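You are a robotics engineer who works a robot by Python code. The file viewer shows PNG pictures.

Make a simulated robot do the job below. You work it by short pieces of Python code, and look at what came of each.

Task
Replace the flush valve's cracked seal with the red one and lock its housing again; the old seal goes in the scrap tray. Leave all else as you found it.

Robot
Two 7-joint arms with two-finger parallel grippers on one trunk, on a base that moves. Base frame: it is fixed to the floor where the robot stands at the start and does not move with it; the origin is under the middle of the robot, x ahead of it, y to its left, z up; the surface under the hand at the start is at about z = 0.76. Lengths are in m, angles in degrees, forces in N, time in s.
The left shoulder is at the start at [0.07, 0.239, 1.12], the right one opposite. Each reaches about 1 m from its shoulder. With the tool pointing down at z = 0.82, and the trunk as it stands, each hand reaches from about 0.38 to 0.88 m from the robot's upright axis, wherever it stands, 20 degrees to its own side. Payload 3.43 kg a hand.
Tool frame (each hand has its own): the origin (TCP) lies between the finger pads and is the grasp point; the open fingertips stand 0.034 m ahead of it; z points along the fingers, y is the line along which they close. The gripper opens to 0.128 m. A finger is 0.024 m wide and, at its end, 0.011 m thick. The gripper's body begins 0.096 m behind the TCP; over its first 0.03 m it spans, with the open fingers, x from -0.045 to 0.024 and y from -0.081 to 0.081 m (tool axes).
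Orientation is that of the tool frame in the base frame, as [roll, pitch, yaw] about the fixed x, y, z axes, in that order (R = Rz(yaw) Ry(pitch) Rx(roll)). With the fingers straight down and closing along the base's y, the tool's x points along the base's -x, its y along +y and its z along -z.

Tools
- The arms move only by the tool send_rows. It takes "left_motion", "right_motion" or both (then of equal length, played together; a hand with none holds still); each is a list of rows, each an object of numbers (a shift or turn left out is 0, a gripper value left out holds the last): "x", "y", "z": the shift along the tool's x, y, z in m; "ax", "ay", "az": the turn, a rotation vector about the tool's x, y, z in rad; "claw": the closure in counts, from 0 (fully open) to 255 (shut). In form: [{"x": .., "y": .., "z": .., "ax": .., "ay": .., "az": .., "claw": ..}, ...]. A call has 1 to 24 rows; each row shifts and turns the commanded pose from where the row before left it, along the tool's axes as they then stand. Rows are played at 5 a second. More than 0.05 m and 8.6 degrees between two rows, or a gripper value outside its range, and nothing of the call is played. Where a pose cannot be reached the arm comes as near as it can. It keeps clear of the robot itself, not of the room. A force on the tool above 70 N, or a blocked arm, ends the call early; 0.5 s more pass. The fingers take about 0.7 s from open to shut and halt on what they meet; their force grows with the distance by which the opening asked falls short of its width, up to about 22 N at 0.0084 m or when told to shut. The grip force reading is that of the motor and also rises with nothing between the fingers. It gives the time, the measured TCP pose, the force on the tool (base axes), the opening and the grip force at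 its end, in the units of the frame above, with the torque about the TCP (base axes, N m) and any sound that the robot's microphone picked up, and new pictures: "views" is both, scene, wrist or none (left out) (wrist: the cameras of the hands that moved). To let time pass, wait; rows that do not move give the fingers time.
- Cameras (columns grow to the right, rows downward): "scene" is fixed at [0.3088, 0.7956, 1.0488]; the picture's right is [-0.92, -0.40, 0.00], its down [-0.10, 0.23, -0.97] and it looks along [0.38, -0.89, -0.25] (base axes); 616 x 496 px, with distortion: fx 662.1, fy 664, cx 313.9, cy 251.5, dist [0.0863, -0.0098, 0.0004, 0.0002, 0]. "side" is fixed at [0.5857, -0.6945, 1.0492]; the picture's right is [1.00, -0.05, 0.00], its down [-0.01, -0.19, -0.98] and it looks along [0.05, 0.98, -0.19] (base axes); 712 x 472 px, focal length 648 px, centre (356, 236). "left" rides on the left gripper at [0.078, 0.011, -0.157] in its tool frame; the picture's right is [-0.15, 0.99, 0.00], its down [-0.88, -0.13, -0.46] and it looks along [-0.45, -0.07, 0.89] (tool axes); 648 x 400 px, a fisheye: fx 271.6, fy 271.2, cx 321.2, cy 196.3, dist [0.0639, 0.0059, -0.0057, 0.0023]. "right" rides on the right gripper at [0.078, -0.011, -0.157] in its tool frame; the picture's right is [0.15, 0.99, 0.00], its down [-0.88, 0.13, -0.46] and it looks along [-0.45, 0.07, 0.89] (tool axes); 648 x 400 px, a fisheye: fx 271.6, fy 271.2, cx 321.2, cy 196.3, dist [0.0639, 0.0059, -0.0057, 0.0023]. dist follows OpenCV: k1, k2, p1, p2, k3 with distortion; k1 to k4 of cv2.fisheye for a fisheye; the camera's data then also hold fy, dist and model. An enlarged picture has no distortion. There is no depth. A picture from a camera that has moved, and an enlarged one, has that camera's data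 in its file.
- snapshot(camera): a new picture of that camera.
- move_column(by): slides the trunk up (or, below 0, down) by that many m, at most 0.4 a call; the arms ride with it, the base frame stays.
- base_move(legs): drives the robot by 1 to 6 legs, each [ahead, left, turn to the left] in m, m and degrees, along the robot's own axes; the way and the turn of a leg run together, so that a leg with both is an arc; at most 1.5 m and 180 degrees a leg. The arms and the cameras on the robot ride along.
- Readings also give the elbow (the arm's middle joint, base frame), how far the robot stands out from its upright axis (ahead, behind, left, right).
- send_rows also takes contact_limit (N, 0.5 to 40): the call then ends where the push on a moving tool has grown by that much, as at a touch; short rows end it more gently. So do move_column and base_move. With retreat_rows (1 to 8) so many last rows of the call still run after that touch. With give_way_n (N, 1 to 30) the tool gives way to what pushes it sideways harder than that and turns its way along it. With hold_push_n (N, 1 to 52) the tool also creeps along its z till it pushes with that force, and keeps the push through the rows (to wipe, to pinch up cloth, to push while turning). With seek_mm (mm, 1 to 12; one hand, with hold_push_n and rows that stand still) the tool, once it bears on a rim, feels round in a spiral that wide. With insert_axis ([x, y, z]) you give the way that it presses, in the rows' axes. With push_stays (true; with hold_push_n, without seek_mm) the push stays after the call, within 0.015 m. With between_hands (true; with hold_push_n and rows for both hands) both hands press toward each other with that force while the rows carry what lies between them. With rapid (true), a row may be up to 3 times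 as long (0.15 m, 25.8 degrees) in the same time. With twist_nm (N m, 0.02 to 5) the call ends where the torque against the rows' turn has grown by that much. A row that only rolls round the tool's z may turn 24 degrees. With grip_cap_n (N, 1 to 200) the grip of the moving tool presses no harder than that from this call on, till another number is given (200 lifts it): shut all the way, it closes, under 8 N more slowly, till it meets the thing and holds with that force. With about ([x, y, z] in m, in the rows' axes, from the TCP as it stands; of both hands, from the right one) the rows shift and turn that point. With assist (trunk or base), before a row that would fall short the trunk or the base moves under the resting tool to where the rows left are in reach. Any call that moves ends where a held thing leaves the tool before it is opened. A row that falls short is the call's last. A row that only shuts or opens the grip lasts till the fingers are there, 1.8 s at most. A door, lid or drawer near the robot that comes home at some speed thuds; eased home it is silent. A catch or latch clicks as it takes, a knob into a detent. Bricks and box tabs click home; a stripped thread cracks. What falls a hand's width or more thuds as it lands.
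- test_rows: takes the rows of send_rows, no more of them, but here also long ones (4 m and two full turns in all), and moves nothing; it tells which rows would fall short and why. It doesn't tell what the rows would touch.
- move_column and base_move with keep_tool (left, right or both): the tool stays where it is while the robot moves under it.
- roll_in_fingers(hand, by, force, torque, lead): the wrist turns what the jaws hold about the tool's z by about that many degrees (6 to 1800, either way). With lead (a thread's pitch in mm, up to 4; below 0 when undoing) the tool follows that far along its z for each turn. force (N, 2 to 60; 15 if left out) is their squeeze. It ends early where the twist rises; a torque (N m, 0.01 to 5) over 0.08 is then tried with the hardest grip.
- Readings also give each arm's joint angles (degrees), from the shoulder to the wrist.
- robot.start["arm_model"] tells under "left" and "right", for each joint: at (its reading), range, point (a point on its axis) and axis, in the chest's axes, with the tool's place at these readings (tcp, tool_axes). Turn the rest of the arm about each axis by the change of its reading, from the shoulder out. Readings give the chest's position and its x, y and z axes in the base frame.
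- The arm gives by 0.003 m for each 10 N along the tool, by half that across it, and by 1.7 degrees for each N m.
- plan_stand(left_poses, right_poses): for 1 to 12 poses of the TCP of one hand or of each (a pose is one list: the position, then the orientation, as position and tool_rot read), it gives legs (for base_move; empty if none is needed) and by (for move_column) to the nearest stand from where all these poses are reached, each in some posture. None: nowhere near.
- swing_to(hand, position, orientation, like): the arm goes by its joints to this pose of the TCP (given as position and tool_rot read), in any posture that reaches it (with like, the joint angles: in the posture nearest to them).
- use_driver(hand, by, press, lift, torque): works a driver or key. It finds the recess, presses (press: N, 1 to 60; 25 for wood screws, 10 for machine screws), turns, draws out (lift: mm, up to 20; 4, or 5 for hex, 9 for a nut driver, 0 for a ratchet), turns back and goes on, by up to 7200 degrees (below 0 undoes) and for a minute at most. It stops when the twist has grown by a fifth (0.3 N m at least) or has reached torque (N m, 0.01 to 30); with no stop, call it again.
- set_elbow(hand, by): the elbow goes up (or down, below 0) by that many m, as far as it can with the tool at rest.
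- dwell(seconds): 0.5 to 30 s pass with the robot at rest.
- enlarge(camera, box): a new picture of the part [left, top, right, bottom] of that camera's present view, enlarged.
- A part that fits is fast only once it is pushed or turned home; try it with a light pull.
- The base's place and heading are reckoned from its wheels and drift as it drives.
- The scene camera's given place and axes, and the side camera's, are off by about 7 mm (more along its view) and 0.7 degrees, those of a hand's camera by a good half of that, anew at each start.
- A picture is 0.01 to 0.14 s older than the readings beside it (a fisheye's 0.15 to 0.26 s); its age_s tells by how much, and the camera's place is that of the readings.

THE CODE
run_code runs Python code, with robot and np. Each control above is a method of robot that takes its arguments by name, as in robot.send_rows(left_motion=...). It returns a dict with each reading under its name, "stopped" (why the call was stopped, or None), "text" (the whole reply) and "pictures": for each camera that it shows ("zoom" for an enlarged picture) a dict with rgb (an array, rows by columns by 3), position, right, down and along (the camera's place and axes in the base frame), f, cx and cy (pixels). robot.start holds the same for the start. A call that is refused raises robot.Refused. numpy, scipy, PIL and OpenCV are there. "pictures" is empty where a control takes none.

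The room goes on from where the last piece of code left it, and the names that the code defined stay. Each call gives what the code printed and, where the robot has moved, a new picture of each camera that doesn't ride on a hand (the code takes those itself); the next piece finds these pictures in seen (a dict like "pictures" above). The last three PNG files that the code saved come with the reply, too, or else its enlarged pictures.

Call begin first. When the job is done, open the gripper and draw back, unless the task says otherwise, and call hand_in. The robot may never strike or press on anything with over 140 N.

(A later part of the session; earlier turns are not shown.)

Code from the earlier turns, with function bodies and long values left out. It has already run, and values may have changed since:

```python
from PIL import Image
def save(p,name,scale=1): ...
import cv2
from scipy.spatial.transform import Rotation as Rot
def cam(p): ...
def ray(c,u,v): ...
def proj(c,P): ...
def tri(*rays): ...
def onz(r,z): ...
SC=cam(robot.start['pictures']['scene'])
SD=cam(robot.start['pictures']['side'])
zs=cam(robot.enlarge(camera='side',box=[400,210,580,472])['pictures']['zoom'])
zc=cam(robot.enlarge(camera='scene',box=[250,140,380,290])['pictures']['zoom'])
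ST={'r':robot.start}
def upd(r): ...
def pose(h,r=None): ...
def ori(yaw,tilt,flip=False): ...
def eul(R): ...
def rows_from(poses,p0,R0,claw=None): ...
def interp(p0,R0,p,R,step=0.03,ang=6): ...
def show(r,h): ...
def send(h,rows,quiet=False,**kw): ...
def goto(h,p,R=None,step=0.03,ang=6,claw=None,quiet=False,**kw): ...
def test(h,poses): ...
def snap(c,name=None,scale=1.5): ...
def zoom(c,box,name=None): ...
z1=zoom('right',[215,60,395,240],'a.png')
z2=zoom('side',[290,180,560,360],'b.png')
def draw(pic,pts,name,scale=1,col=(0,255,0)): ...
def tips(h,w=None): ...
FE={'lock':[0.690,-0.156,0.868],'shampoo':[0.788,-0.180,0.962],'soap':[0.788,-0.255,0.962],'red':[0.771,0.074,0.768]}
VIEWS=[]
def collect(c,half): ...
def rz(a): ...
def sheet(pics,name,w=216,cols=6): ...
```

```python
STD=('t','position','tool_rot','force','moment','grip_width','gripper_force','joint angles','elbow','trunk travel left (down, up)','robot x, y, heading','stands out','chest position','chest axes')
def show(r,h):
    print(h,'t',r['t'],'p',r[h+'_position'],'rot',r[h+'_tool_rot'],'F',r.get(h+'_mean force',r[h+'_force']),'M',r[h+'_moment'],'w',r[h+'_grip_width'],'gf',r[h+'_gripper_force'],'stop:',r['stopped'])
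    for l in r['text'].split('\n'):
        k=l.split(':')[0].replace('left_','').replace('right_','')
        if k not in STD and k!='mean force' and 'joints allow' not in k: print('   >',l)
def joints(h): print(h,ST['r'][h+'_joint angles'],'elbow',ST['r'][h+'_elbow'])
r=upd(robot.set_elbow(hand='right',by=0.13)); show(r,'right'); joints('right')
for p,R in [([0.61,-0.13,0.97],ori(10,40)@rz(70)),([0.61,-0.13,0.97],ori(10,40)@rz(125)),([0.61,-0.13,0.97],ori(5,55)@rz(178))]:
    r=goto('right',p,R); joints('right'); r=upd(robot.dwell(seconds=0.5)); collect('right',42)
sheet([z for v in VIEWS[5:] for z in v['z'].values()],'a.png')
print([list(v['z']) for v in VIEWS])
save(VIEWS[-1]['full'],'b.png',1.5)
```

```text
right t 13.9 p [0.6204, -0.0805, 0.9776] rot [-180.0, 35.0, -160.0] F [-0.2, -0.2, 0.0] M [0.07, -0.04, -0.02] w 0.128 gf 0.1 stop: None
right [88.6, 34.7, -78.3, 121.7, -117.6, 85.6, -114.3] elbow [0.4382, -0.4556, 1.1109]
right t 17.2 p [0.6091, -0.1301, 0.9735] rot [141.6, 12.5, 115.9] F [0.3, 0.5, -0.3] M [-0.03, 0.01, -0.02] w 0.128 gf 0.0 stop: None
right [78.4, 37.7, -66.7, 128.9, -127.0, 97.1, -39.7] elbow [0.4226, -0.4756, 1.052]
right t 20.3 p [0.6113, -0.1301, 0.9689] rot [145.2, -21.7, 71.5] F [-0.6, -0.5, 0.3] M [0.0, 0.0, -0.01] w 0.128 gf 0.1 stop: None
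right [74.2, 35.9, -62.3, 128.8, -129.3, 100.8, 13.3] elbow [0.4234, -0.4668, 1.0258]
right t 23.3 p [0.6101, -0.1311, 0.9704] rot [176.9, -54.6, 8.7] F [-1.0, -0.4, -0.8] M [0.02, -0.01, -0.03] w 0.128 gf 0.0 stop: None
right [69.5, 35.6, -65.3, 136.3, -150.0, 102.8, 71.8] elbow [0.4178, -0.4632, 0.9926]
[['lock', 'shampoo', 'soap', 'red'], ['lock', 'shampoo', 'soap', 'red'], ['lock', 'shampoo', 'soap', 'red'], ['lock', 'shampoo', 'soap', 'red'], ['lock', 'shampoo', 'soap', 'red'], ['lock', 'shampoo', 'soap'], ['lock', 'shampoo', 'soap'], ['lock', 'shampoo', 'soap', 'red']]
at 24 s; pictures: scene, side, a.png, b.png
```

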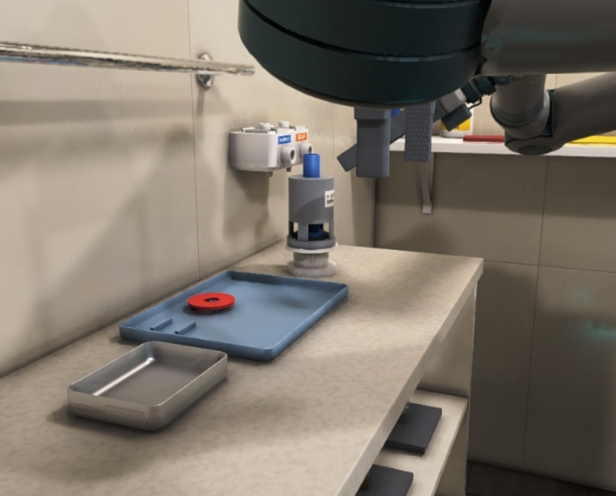

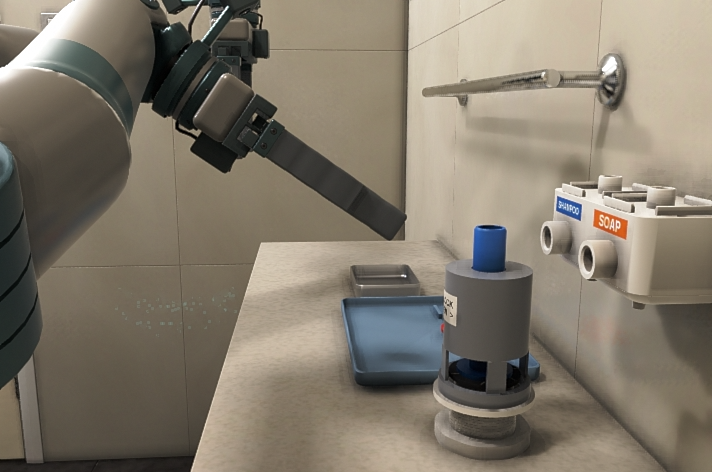

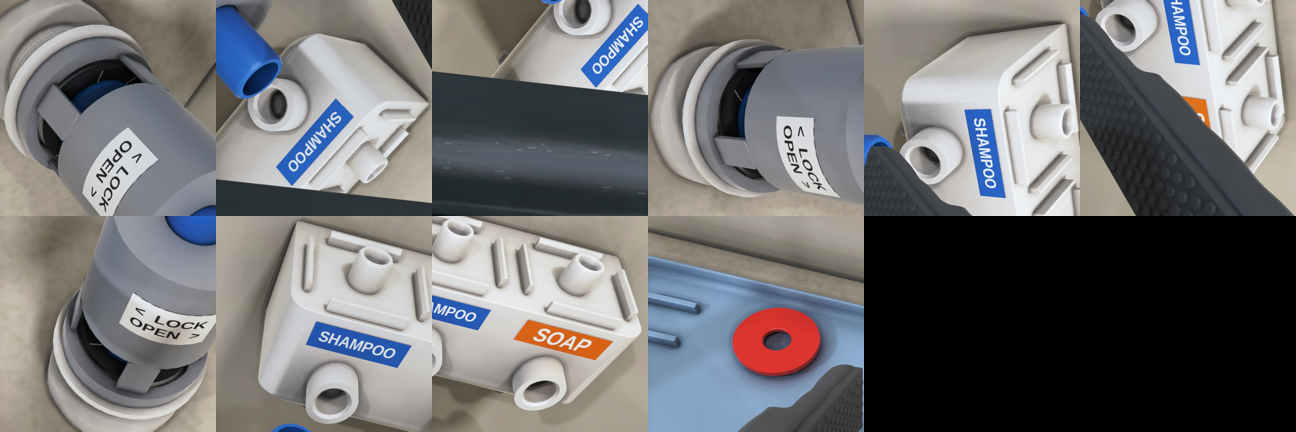

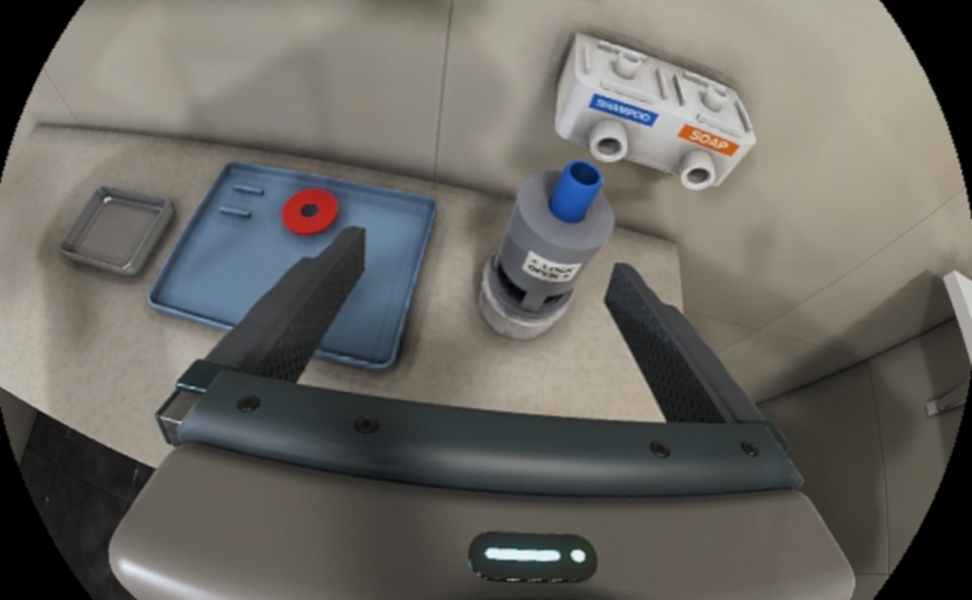

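```python
FE['lock']=[0.691,-0.156,0.868]
collect('side',45); collect('scene',40)
def mask_of(rgb,k):
    a=np.asarray(rgb).astype(np.uint8); hsv=cv2.cvtColor(a,cv2.COLOR_RGB2HSV).astype(int)
    H,S,V=hsv[...,0],hsv[...,1],hsv[...,2]
    if k=='shampoo': m=(H>100)&(H<120)&(S>110)
    elif k=='soap': m=(H>5)&(H<20)&(S>140)&(V>120)
    elif k=='red': m=((H<6)|(H>172))&(S>150)&(V>80)
    elif k=='lock': m=(V>165)&(S<40)
    return m.astype(np.uint8)
def quad(pic,k):
    m=mask_of(pic['rgb'],k); Hh,Ww=m.shape
    cs,_=cv2.findContours(m,cv2.RETR_EXTERNAL,cv2.CHAIN_APPROX_NONE)
    best=None
    c0=proj(cam(pic),np.array(FE[k]))[0]
    for c in cs:
        A=cv2.contourArea(c)
        if A<1200: continue
        M=cv2.moments(c); ce=np.array([M['m10'],M['m01']])/M['m00']
        d=np.linalg.norm(ce-c0)
        if best is None or d<best[0]: best=(d,c,ce)
    if best is None: return None
    d,c,ce=best; P=c[:,0].astype(float)
    if P.min()<2 or P[:,0].max()>Ww-3 or P[:,1].max()>Hh-3: return None
    if k=='red': return ce[None]
    hull=cv2.convexHull(c)
    for eps in np.linspace(3,30,28):
        q=cv2.approxPolyDP(hull,eps,True)[:,0].astype(float)
        if len(q)==4: break
    else: return None
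    if abs(cv2.contourArea(q.astype(np.float32))/cv2.contourArea(c)-1)>0.12: return None
    out=[]
    for i in range(4):
        L=[]
        for j in(-1,1):
            e=q[(i+j)%4]-q[i]; n=np.linalg.norm(e); e/=n
            s=(P-q[i])@e; t=np.abs((P-q[i])@np.array([-e[1],e[0]]))
            sel=P[(s>4)&(s<max(0.3*n,16))&(t<7)]
            if len(sel)<4: return None
            vx,vy,x0,y0=cv2.fitLine(sel.astype(np.float32),cv2.DIST_HUBER,0,.01,.01).ravel(); L.append((np.array([x0,y0]),np.array([vx,vy])))
        s=np.linalg.solve(np.stack([L[0][1],-L[1][1]],1),L[1][0]-L[0][0]); out.append(L[0][0]+s[0]*L[0][1])
    return np.array(out)
half={'lock':(0.018,0.0125),'shampoo':(0.024,0.008),'soap':(0.024,0.008)}
P0={}
for k,(a,b) in half.items():
    for i,(sy,sz) in enumerate([(1,1),(-1,1),(-1,-1),(1,-1)]): P0[k+str(i)]=np.array(FE[k])+[0.003 if k=='lock' else 0,sy*a,sz*b]
P0['red0']=np.array(FE['red'])
OBS=[];ims=[]
from scipy.optimize import linear_sum_assignment, least_squares
def detect(vi):
    v=VIEWS[vi]
    for k,pic in v['z'].items():
        if v['cam'] in('side','scene') and k in('lock',): continue
        q=quad(pic,k)
        if q is None: continue
        names=[k+str(i) for i in range(len(q))]
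        pr=proj(cam(pic),np.array([P0[n] for n in names]))
        D=np.linalg.norm((pr-pr.mean(0))[:,None]-(q-q.mean(0))[None],axis=2); a,b=linear_sum_assignment(D)
        im=np.ascontiguousarray(pic['rgb'].astype(np.uint8))
        for i,j in zip(a,b):
            OBS.append(dict(v=vi,cam=v['cam'],c=cam(pic),n=names[i],uv=q[j]))
            cv2.circle(im,tuple(int(t) for t in q[j]),6,(0,255,0),2); cv2.putText(im,str(i),tuple(int(t)+8 for t in q[j]),0,1,(255,0,255),2)
        cv2.putText(im,f'{vi} {k}',(10,40),0,1.4,(255,255,0),3); ims.append(im)
for vi in range(len(VIEWS)): detect(vi)
sheet(ims,'a.png',w=220,cols=7)
```

```text
at 24 s; pictures: a.png
```

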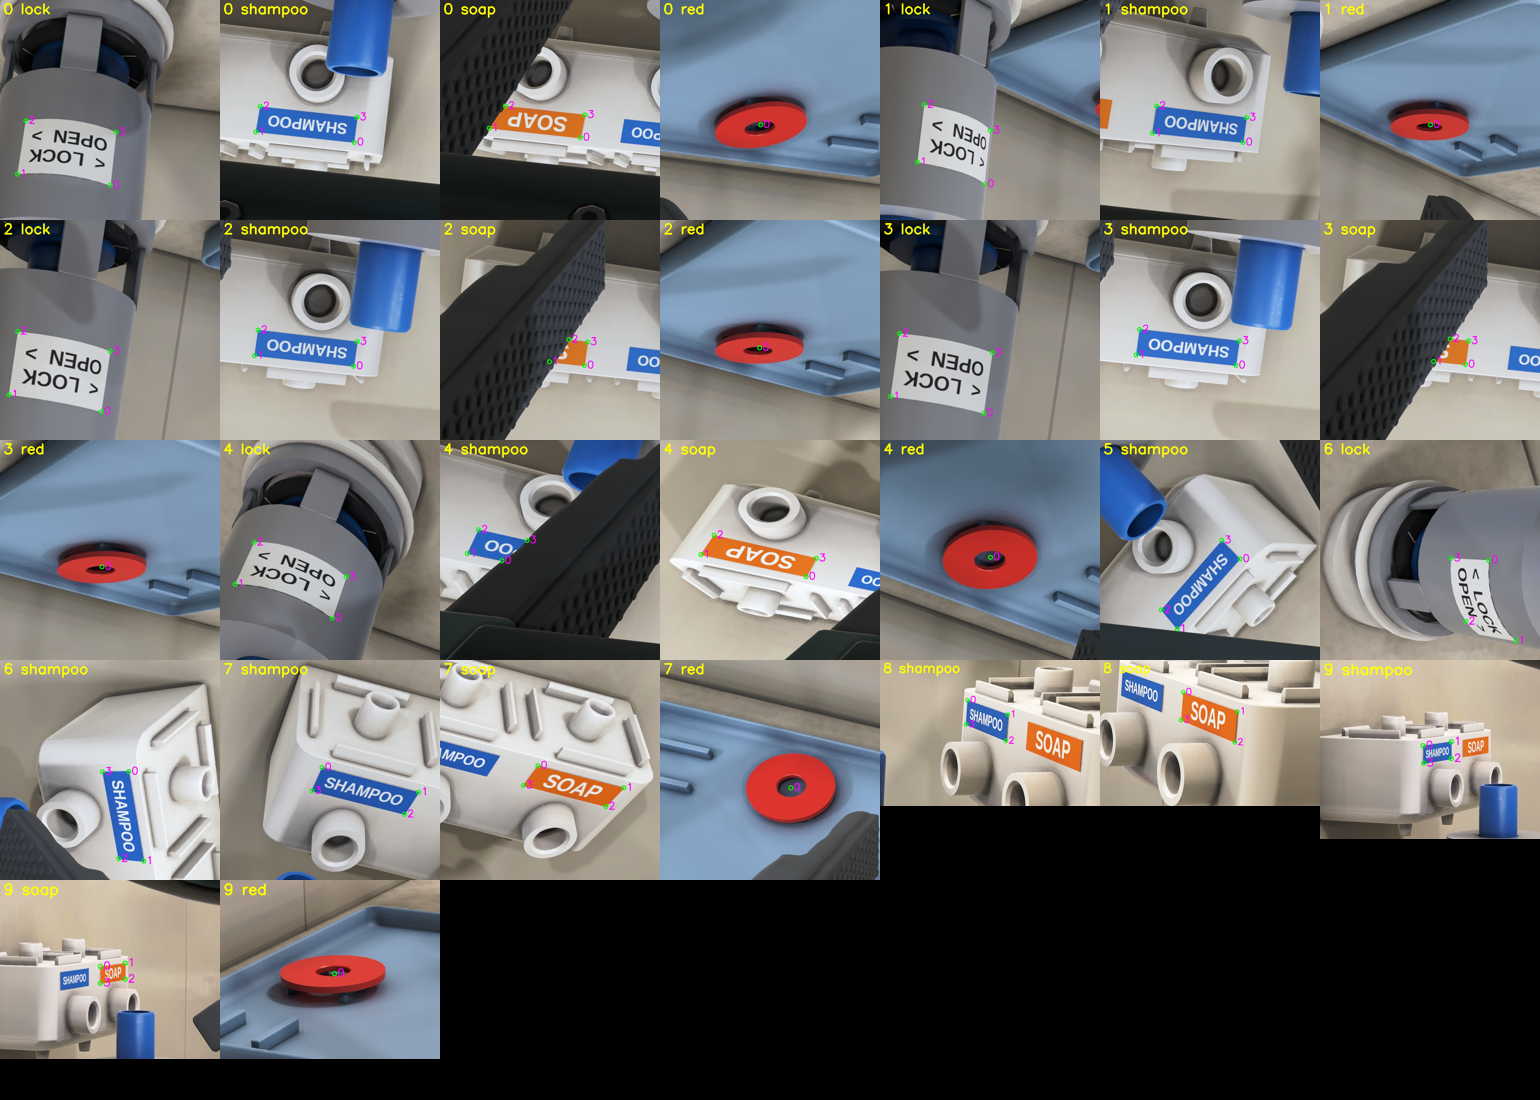

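```python
bad={(0,'soap1'),(0,'soap2'),(2,'soap1'),(2,'soap2'),(3,'soap1'),(3,'soap2'),(4,'shampoo0'),(4,'shampoo3'),(5,'shampoo1'),(6,'lock2')}
OBS=[o for o in OBS if (o['v'],o['n']) not in bad]
P0['tube']=np.array([0.726,-0.156,0.94])
for cn,c,n,uv,v in [('side',cam(z2),'lock1',(440,307),8),('side',cam(z2),'lock2',(437,383),8),('scene',zc,'lock0',(342,171),9),('scene',zc,'lock3',(341,224),9),('side',cam(z2),'tube',(528,124),8),('scene',zc,'tube',(296,47.5),9),('right',cam(z1),'tube',(300,603),0)]:
    OBS.append(dict(v=v,cam=cn,c=c,n=n,uv=np.array(uv,float)))
CAL={k:np.zeros(6) for k in('right','left','side','scene')}
def corr(c,x):
    c=cam(c); M=np.stack([c['right'],c['down'],c['along']],1).astype(float)
    U,_,Vt=np.linalg.svd(M); M=U@Vt
    M2=M@Rot.from_rotvec(x[3:]).as_matrix()
    c=dict(c); c['position']=np.array(c['position'])+M@x[:3]; c['right'],c['down'],c['along']=M2[:,0],M2[:,1],M2[:,2]
    return c
def bundle(cams):
    names=sorted({o['n'] for o in OBS}); vs=sorted({o['v'] for o in OBS if o['cam'] in('left','right')})
    def unpack(x):
        C={k:x[6*i:6*i+6] for i,k in enumerate(cams)}; o=6*len(cams)
        P={n:x[o+3*i:o+3*i+3] for i,n in enumerate(names)}; o+=3*len(names)
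        V={v:x[o+6*i:o+6*i+6] for i,v in enumerate(vs)}
        return C,P,V
    def res(x):
        C,P,V=unpack(x); out=[]
        for o in OBS:
            c=corr(o['c'],C[o['cam']]+V.get(o['v'],0))
            out+=list((proj(c,P[o['n']])[0]-o['uv'])/(3.0 if o['n'] in('red0','tube') else 1.5))
        for k in cams:
            s=(0.004,0.007) if k in('left','right') else (0.007,0.012)
            out+=list(C[k][:3]/s[0])+list(C[k][3:]/s[1])
        for v in vs: out+=list(V[v][:3]/0.0004)+list(V[v][3:]/0.0012)
        return np.array(out)
    x0=np.concatenate([np.zeros(6*len(cams))]+[P0[n] for n in names]+[np.zeros(6*len(vs))])
    s=least_squares(res,x0,loss='soft_l1',x_scale=0.001)
    C,P,V=unpack(s.x); cov=np.linalg.inv(s.jac.T@s.jac); Cs,Ps,_=unpack(np.sqrt(np.diag(cov)))
    for k in cams: print(k,C[k][:3]*1000,np.degrees(C[k][3:]),'+-',Cs[k][:3]*1000); CAL[k]=C[k]
    for n in names: print(n,P[n],Ps[n]*1000)
    for v in vs: print(v,V[v][:3]*1000,np.degrees(V[v][3:]))
    rr=res(s.x)[:2*len(OBS)].reshape(-1,2); print('rms',np.sqrt((rr**2).mean()),[(o['v'],o['n'],r_.round(1)) for o,r_ in zip(OBS,rr) if np.abs(r_).max()>2])
    return P
PW=bundle(['right','side','scene'])
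```

```text
right [-3.4752 -1.5719 -1.2969] [ 0.1225 -0.0966  0.0708] +- [0.5707 0.8909 1.5392]
side [-1.8885  1.2917 -5.7203] [-0.1377  0.281  -0.1475] +- [2.7928 2.0229 3.1008]
scene [ 0.8769 -0.5059  3.6032] [ 0.5571  0.4072 -0.3086] +- [4.1917 3.8893 5.5987]
lock0 [ 0.693  -0.1568  0.8963] [0.9155 0.3765 0.7591]
lock1 [ 0.6941 -0.1954  0.8963] [0.9364 0.4478 0.7413]
lock2 [ 0.6941 -0.1955  0.8716] [0.9617 0.4448 0.7692]
lock3 [ 0.6931 -0.1568  0.8715] [0.9319 0.3768 0.7845]
red0 [0.7637 0.0664 0.7745] [1.2285 1.2246 1.3573]
shampoo0 [ 0.781  -0.1719  0.9763] [1.0973 0.5829 0.7788]
shampoo1 [ 0.7822 -0.2214  0.9763] [1.109  0.6935 0.7673]
shampoo2 [ 0.7822 -0.2214  0.9637] [1.1081 0.6758 0.7519]
shampoo3 [ 0.7809 -0.1719  0.9636] [1.0953 0.5613 0.7642]
soap0 [ 0.7826 -0.2431  0.9763] [1.1313 0.7689 0.773 ]
soap1 [ 0.784  -0.2927  0.9763] [1.1852 0.9691 0.8012]
soap2 [ 0.784  -0.2927  0.9637] [1.184  0.9499 0.79  ]
soap3 [ 0.7826 -0.2431  0.9638] [1.1301 0.7509 0.7589]
tube [ 0.7246 -0.175   0.9501] [1.2972 1.0519 1.0308]
0 [ 0.1643 -0.4315  0.2977] [0.0984 0.0446 0.0247]
1 [-0.5753 -0.0643 -0.0138] [ 0.0113 -0.0594 -0.0126]
2 [0.3218 0.1174 0.028 ] [-0.0254  0.0886 -0.0013]
3 [0.1336 0.1401 0.1055] [-0.0187  0.0104  0.007 ]
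4 [-0.1197  0.4052 -0.8748] [-0.0492 -0.0737 -0.0137]
5 [-0.1493 -0.1548  0.0534] [ 0.0273 -0.0278 -0.0013]
6 [-0.305   0.0202 -0.2568] [-0.0079 -0.0218 -0.0089]
7 [ 0.3656 -0.064   0.1741] [0.0002 0.0438 0.0092]
rms 0.2584337738830786 []
at 24 s; pictures: none, as the robot has not moved
```

```python
def cc(pic,name): return corr(pic,CAL[name])
def circ(c,r,n=90,R=np.eye(3)):
    t=np.linspace(0,2*np.pi,n,endpoint=False); return np.array(c)+(R@np.stack([r*np.cos(t),r*np.sin(t),0*t])).T
def over(pic,cname,pts,name=None,scale=1,col=(0,255,0)):
    im=np.ascontiguousarray(np.asarray(pic['rgb']).astype(np.uint8))
    if scale!=1: im=cv2.resize(im,None,fx=scale,fy=scale,interpolation=cv2.INTER_CUBIC)
    for u,v in proj(cc(pic,cname),np.vstack(pts).astype(float)):
        if abs(u)<5000 and abs(v)<5000: cv2.circle(im,(int(round((u+.5)*scale-.5)),int(round((v+.5)*scale-.5))),1,col,-1)
    if name: Image.fromarray(im).save(name)
    return im
AX=np.array([0.7246,-0.1752])
def rz_from(pic,cname,uv,ax=None):
    # silhouette point -> radius and height about a vertical axis
    ax=AX if ax is None else ax
    o,d=ray(cc(pic,cname),*uv); t=((ax-o[:2])@d[:2])/(d[:2]@d[:2]); P=o+t*d
    return round(float(np.linalg.norm(P[:2]-ax)),4),round(float(P[2]),4)
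for n,a,b in [('tube top',(326,33),(385,33)),('housing top',(275,106),(433,106)),('housing low',(270,243),(427,246)),('ring top',(263,299),(430,304)),('flange top',(253,322),(437,330)),('nut top',(256,381),(429,388)),('seal',(281,286),(412,290)),('blue flange',(296,277),(398,281))]:
    print(n,rz_from(zs,'side',a),rz_from(zs,'side',b))
model=[circ([*AX,z],r,40) for r,z in[(0.0135,0.950),(0.0362,0.914),(0.0362,0.846),(0.039,0.817),(0.0435,0.804),(0.041,0.773)]]
z3=zoom('side',[330,190,640,472]); over(z3,'side',model+[tips('right')],'a.png',2)
over(z1,'right',model,'b.png',1.5)
z4=zoom('right',[200,90,460,260]); over(z4,'right',model+[tips('right')],'c.png',1.5)
```

```text
tube top (0.0139, 0.9491) (0.0128, 0.9502)
housing top (0.0363, 0.9134) (0.036, 0.9174)
housing low (0.0367, 0.8449) (0.037, 0.8495)
ring top (0.0392, 0.8159) (0.04, 0.8207)
flange top (0.0438, 0.8037) (0.0439, 0.8081)
nut top (0.0415, 0.7723) (0.0418, 0.7778)
seal (0.0307, 0.823) (0.0313, 0.8266)
blue flange (0.0236, 0.828) (0.0246, 0.8302)
at 24 s; pictures: a.png, b.png, c.png
```

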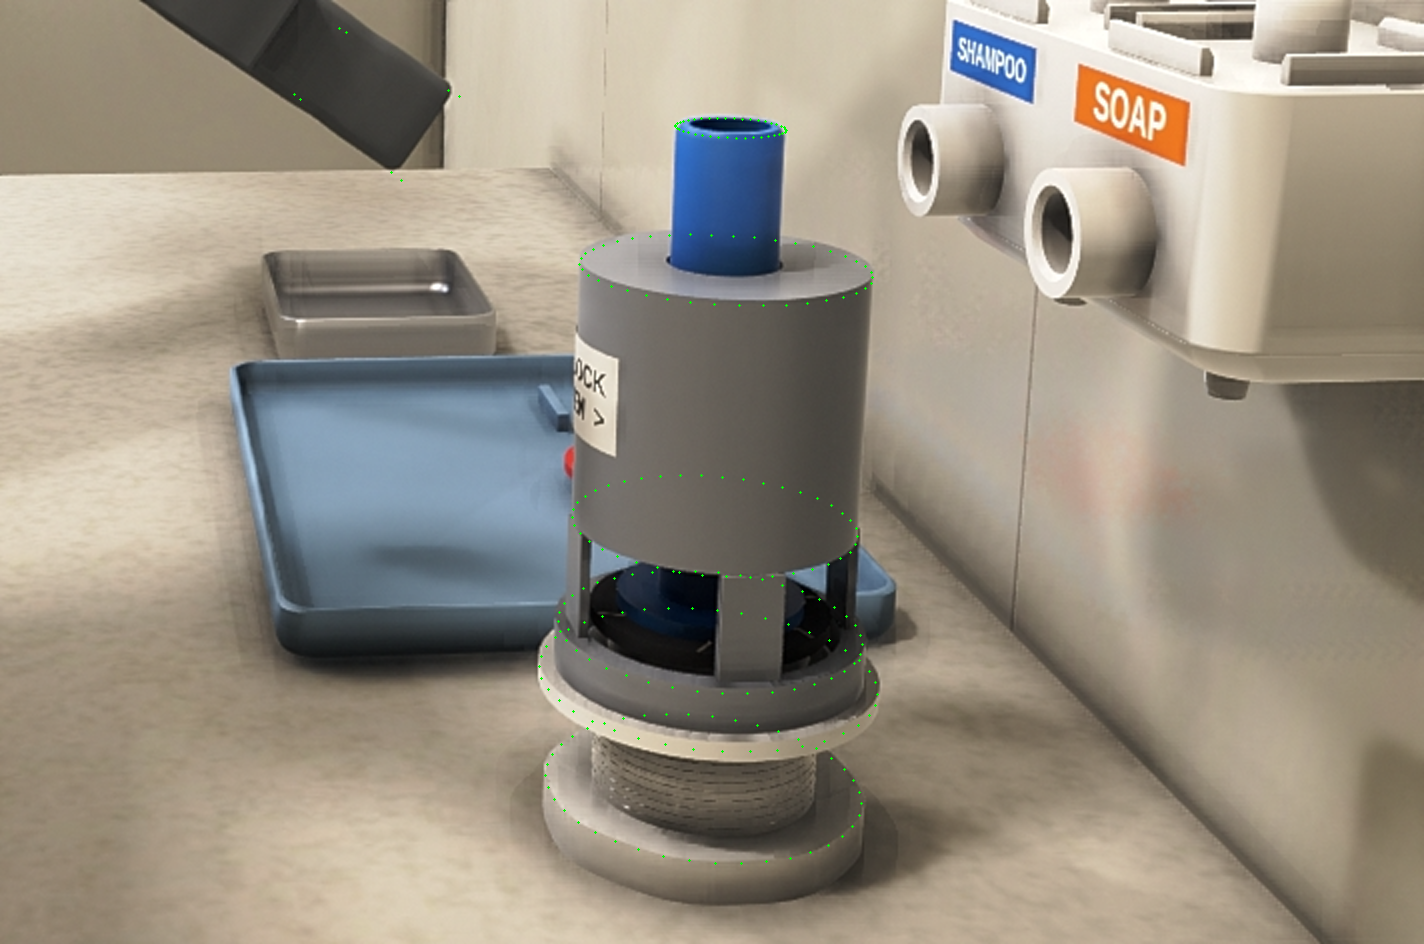

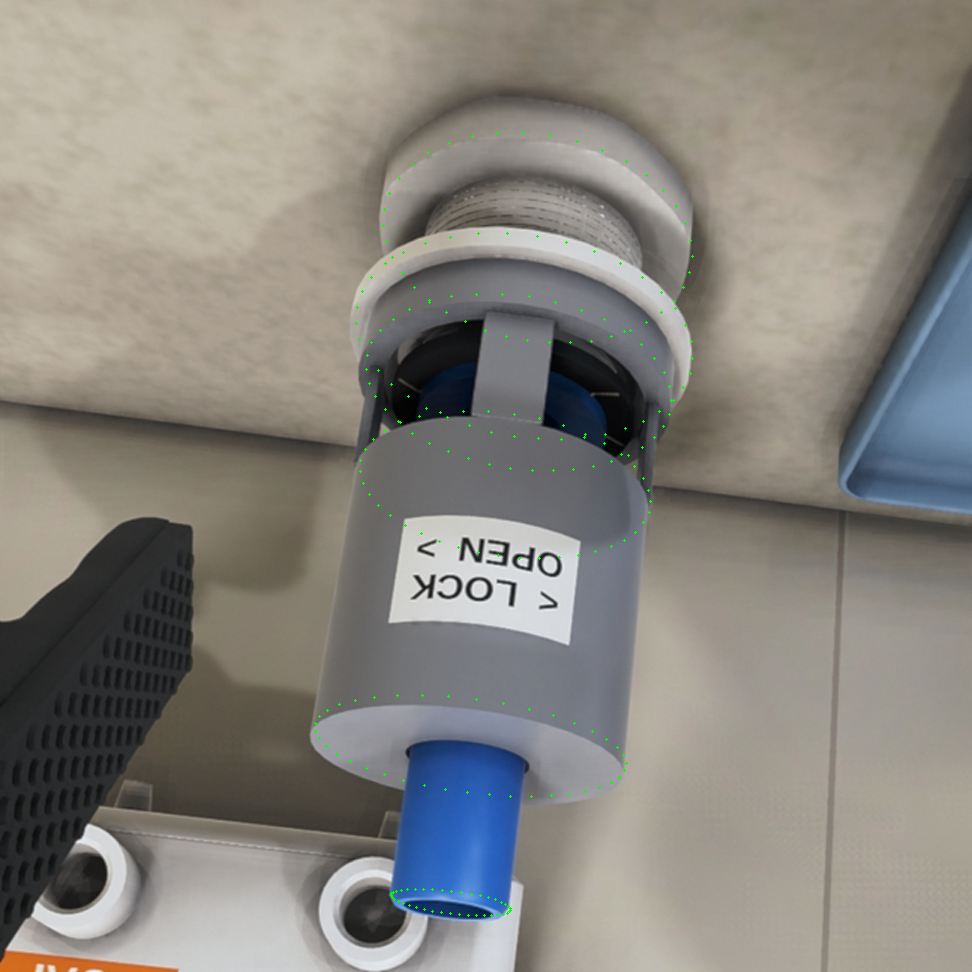

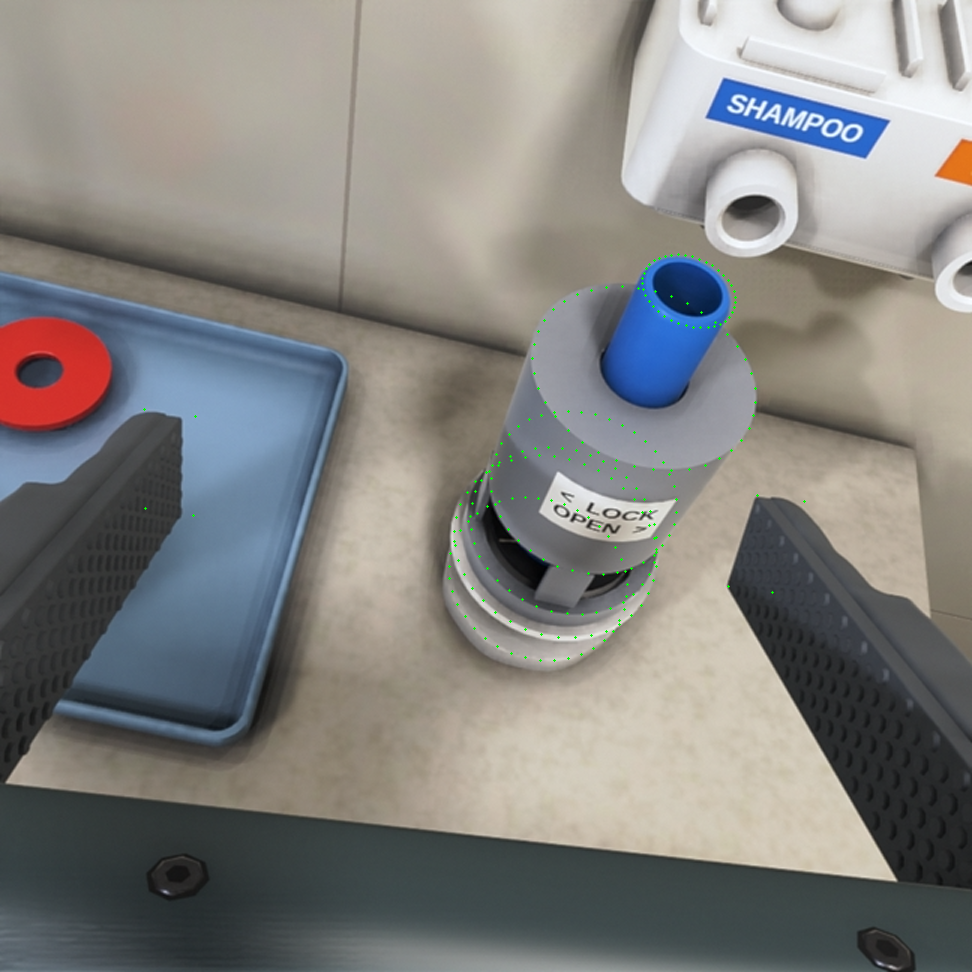

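```python
print('shampoo spout',tri(ray(cc(zs,'side'),458,50),ray(cc(z4,'right'),752/1.5,222/1.5),ray(cc(z1,'right'),250,612)))
print('rail end',tri(ray(cc(SD,'side'),552,78),ray(cc(SC,'scene'),252,70)))
TI=40
G=np.array([*AX,0.888])
test('right',[(G-0.07*ori(-20,TI,True)[:,2],ori(-20,TI,True)),(G,ori(-20,TI,True)),(G,ori(30,TI,True)),(G+[0,0,0.17],ori(10,TI,True)),([0.68,0.03,1.05],ori(10,TI,True)),([0.68,0.03,0.85],ori(10,TI,True))])
R=ori(-20,TI,True)
r=goto('right',G-0.10*R[:,2]+[-0.01,0,0.01],R); joints('right')
```

```text
shampoo spout (array([ 0.7656, -0.1944,  0.9464]), [0.0013, 0.0011, 0.0021])
rail end (array([ 0.7924, -0.1097,  1.075 ]), [0.0003, 0.0003])
every row is in reach
right t 25.6 p [0.6542, -0.1526, 0.9733] rot [-179.6, -39.7, -20.0] F [-0.4, 0.3, 0.1] M [0.01, 0.02, 0.0] w 0.128 gf 0.1 stop: None
right [86.7, 31.1, -80.6, 117.6, -129.0, 106.3, 97.4] elbow [0.4544, -0.4327, 1.1102]
at 26 s; pictures: scene, side
```

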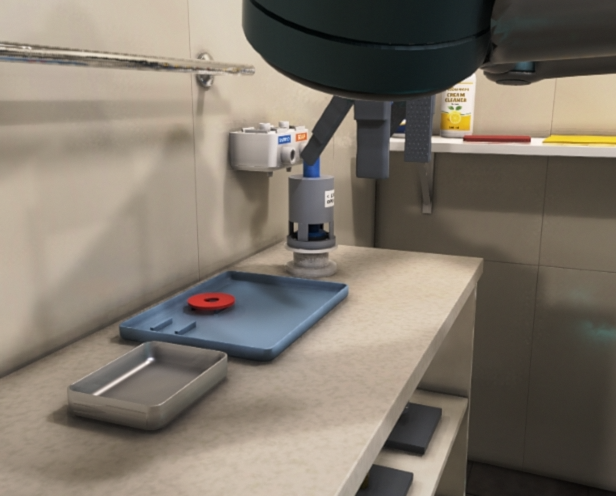

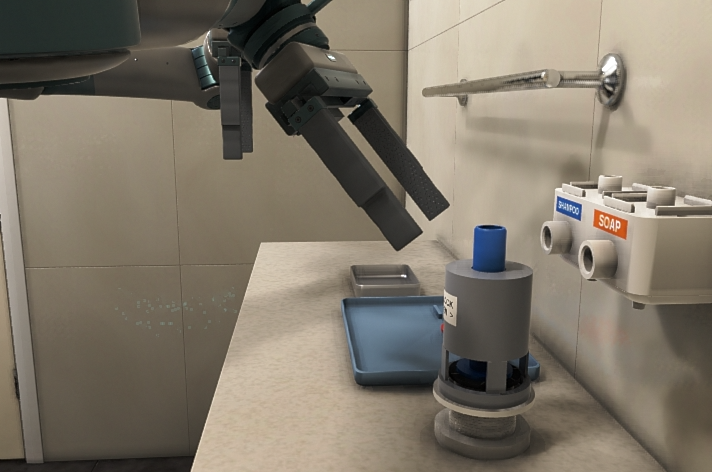

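```python
def cl(w): return int(round(np.clip((0.128-w)/0.128*255,0,255)))
def grip(h,w,n=3,**kw): return send(h,[{'claw':cl(w)}]+[{}]*n,**kw)
def settle(h,p,R,tol=0.0004,it=2,**kw):
    for i in range(it):
        p0,R0=pose(h)
        if np.linalg.norm(p0-p)<tol and np.degrees(np.linalg.norm(Rot.from_matrix(R0.T@R).as_rotvec()))<0.2: break
        r=send(h,rows_from(interp(p0,R0,np.array(p,float),R),p0,R0)+[{},{}],quiet=True,**kw)
        if r['stopped']: break
    show(ST['r'],h); return ST['r']
r=grip('right',0.102)
r=goto('right',G-0.05*R[:,2],R,step=0.015,contact_limit=6)
r=goto('right',G,R,step=0.012,contact_limit=6)
r=settle('right',G,R)
z=zoom('right',[190,80,450,280]); over(z,'right',[circ([*AX,0.916],0.0362,40),circ([*AX,0.95],0.0135,30),tips('right')],'a.png',1.3)
```

```text
right t 26.7 p [0.6543, -0.1525, 0.9738] rot [-179.7, -39.7, -19.9] F [-0.22, -0.03, -0.05] M [0.01, -0.02, -0.02] w 0.1021 gf 0.2 stop: None
right t 29.7 p [0.6939, -0.1654, 0.9271] rot [-179.9, -40.0, -20.2] F [-0.2, 0.4, -0.6] M [-0.03, -0.05, 0.02] w 0.1021 gf 0.0 stop: None
right t 32.3 p [0.7256, -0.1742, 0.889] rot [-179.9, -40.0, -20.2] F [-0.2, 0.0, 0.4] M [-0.01, 0.0, 0.0] w 0.1021 gf 0.1 stop: None
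right t 33.7 p [0.7255, -0.1749, 0.8881] rot [179.9, -40.0, -20.2] F [0.37, -0.13, -0.06] M [0.02, 0.0, 0.01] w 0.1021 gf 0.0 stop: None
at 34 s; pictures: scene, side, a.png
```

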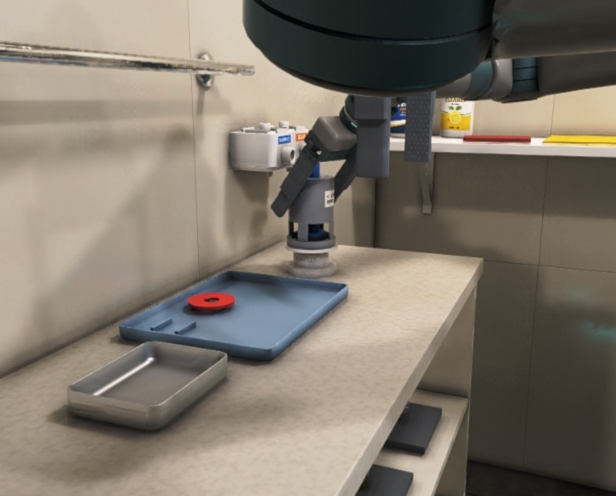

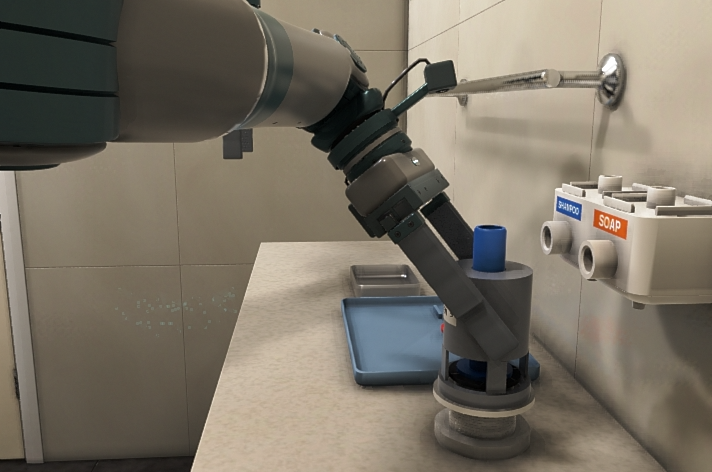

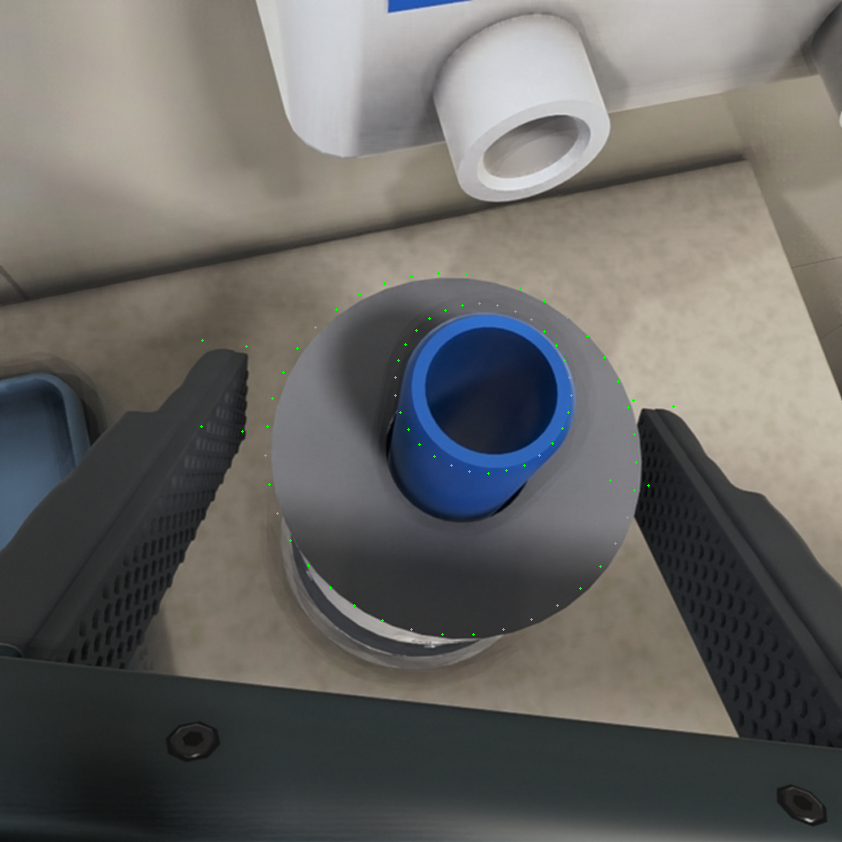

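```python
AX=np.array([0.7241,-0.1756]); G=np.array([*AX,0.888])
r=settle('right',G,R)
r=grip('right',0.080)
r=send('right',[{'claw':255}]+[{}]*6,grip_cap_n=7)
print(pose('right')[1].T@np.array(r['right_mean force']))
```

```text
right t 35.1 p [0.7237, -0.1755, 0.8873] rot [179.9, -39.9, -19.8] F [-0.08, -0.38, -0.52] M [-0.02, -0.03, -0.01] w 0.1021 gf 0.0 stop: None
right t 36.3 p [0.7237, -0.176, 0.8886] rot [179.9, -39.9, -20.3] F [-0.08, -0.2, -0.17] M [-0.03, 0.02, 0.01] w 0.0801 gf 0.0 stop: None
right t 38.5 p [0.7239, -0.1761, 0.8873] rot [-180.0, -40.1, -20.3] F [-0.27, 0.11, 0.26] M [-0.04, 0.0, -0.01] w 0.0726 gf 6.7 stop: None
[-0.0554 -0.0095 -0.3866]
at 39 s; pictures: scene, side
```

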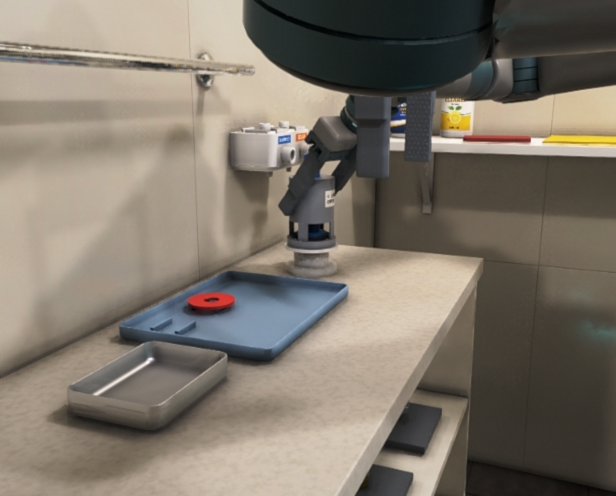

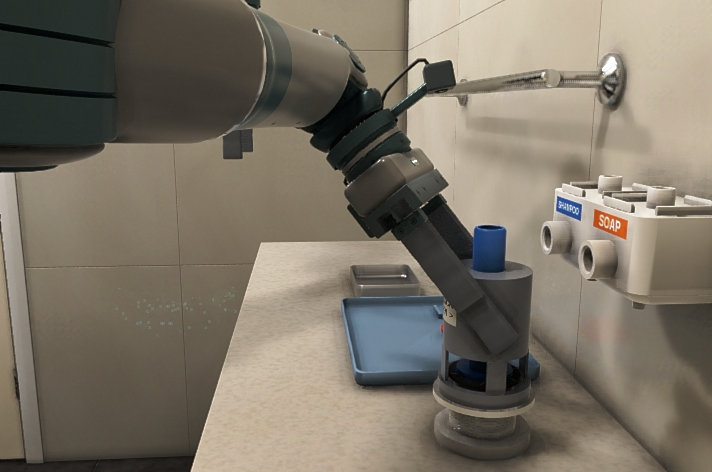

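```python
r=send('right',[{'claw':255}]+[{}]*3,grip_cap_n=200)
ref_lock=zoom('side',[400,290,580,470])
def turn(h,deg,step=2.0,hold=2,**kw):
    p0,R0=pose(h); n=max(1,int(np.ceil(abs(deg)/step)))
    w=R0.T@np.array([0,0,np.radians(deg/n)])
    return send(h,[dict(ax=float(w[0]),ay=float(w[1]),az=float(w[2]))]*n+[{}]*hold,**kw)
for i in range(3):
    r=turn('right',4,step=1.0,twist_nm=0.6)
    if r['stopped']: break
z=zoom('side',[400,290,580,470])
Image.fromarray(np.hstack([ref_lock['rgb'],z['rgb']]).astype(np.uint8)).save('a.png')
```

```text
right t 40.1 p [0.7234, -0.1758, 0.8877] rot [179.9, -40.0, -20.2] F [-0.31, -0.14, 0.09] M [0.01, -0.01, -0.02] w 0.0724 gf 21.6 stop: None
right t 41.3 p [0.724, -0.1762, 0.8875] rot [179.8, -39.8, -16.0] F [-0.07, -0.34, 0.12] M [-0.02, 0.0, 0.02] w 0.0724 gf 21.1 stop: None
right t 42.6 p [0.7239, -0.1765, 0.8876] rot [179.8, -39.9, -12.0] F [0.17, 0.25, -0.2] M [0.02, -0.03, 0.02] w 0.0724 gf 22.1 stop: None
right t 44.0 p [0.7237, -0.1764, 0.8875] rot [179.9, -40.0, -7.8] F [0.24, 0.09, 0.34] M [-0.01, 0.02, 0.03] w 0.0724 gf 21.3 stop: None
at 44 s; pictures: scene, side, a.png
```

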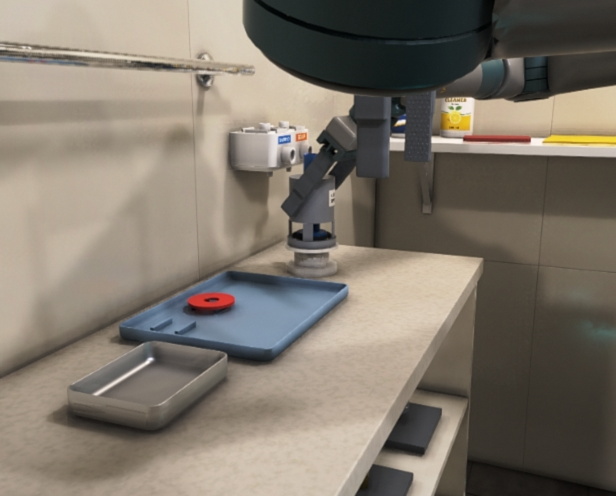

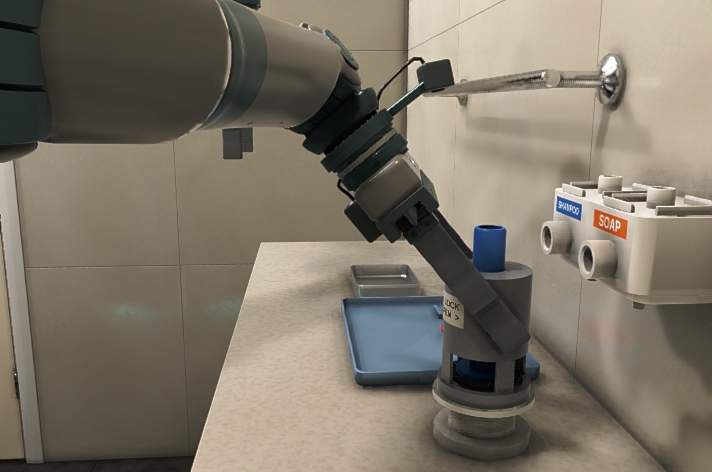

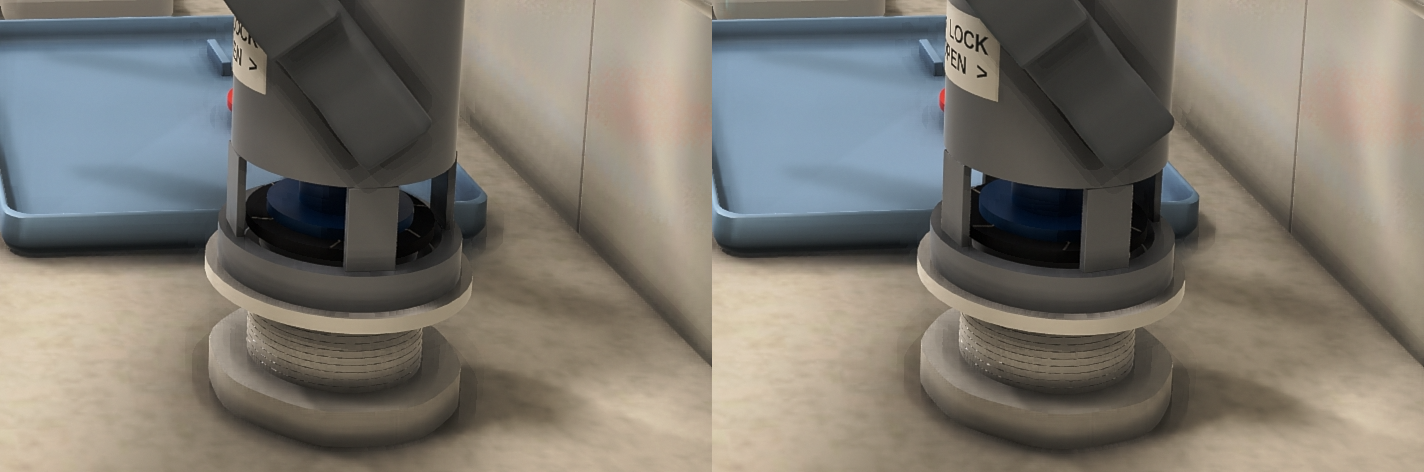

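```python
AX0=np.array([0.7241,-0.1758]); YAW0=-20.2   # original place and hand yaw of the grip
def dw(h,s=1.0):
    r=upd(robot.dwell(seconds=s)); show(r,h); return r
dw('right')
p,R=pose('right')
r=goto('right',p+[0,0,0.007],step=0.002); dw('right')
zoom('side',[400,290,580,470],'a.png')
```

```text
right t 45.0 p [0.7237, -0.1763, 0.8876] rot [179.9, -40.0, -7.9] F [0.03, 0.07, 0.14] M [0.0, -0.02, 0.01] w 0.0724 gf 21.4 stop: None
right t 46.3 p [0.7236, -0.177, 0.8958] rot [179.9, -40.0, -7.9] F [0.2, 0.1, -2.6] M [0.01, -0.02, -0.01] w 0.0724 gf 21.6 stop: None
right t 47.3 p [0.7236, -0.177, 0.8959] rot [179.9, -40.0, -7.9] F [-0.05, -0.23, -2.92] M [0.03, 0.0, 0.01] w 0.0724 gf 21.7 stop: None
at 47 s; pictures: scene, side, a.png
```

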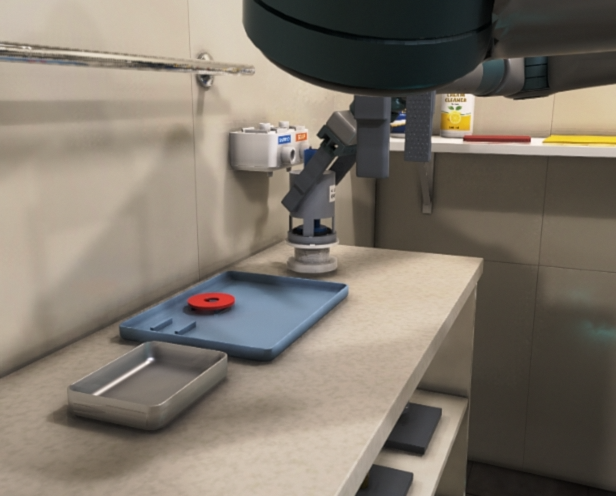

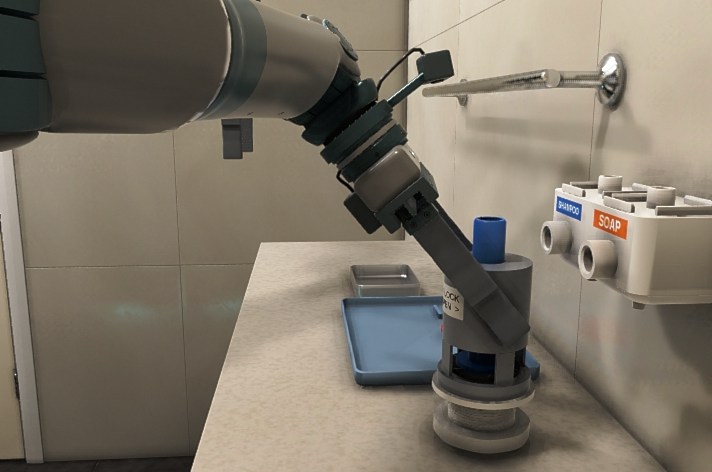

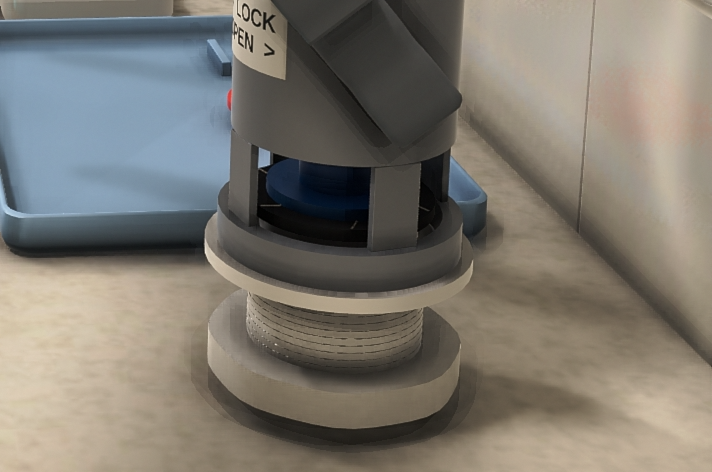

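```python
AX=np.array([0.689,-0.176])
r=goto('right',[*AX,0.895],ori(-20.2,TI,True),step=0.008,ang=2.5)
r=goto('right',[*AX,0.8873],ori(-20.2,TI,True),step=0.001,contact_limit=3.5); dw('right')
for yaw,t in[(-60,60),(-75,60),(-45,60),(-60,70)]:
    R=ori(yaw,t); P=np.array([*AX,0.80]); print(yaw,t,end=' ')
    test('left',[([0.58,0.10,0.95],R),(P-0.10*R[:,2],R),(P,R)])
```

```text
right t 49.3 p [0.6883, -0.1751, 0.8949] rot [-179.9, -39.8, -20.2] F [-0.5, -0.5, -2.0] M [0.02, 0.02, -0.01] w 0.0724 gf 21.2 stop: None
right t 51.6 p [0.6906, -0.176, 0.8879] rot [180.0, -40.0, -20.2] F [1.4, 0.1, 1.0] M [0.05, 0.03, 0.02] w 0.0724 gf 21.6 stop: stopped in row 8 (right hand): the force on the tool changed by as much as was asked; the commanded pose now lies on the row's line, as far along as the tool got
   > stopped in row 8 (right hand): the force on the tool changed by as much as was asked; the commanded pose now lies on the row's line, as far along as the tool got
right t 52.6 p [0.6906, -0.176, 0.888] rot [179.9, -40.2, -20.2] F [0.58, -0.2, 0.04] M [0.07, 0.01, -0.02] w 0.0724 gf 21.9 stop: None
-60 60 every row is in reach
-75 60 left hand would fall short: row 1 (row 1: joint 7 at its end (1 is at the shoulder); short by 0.029 m and 15.0 degrees; another posture of the arm reaches the last pose; with assist the robot looks for a place from which the rows are in reach)
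-45 60 every row is in reach
-60 70 every row is in reach
at 53 s; pictures: scene, side
```

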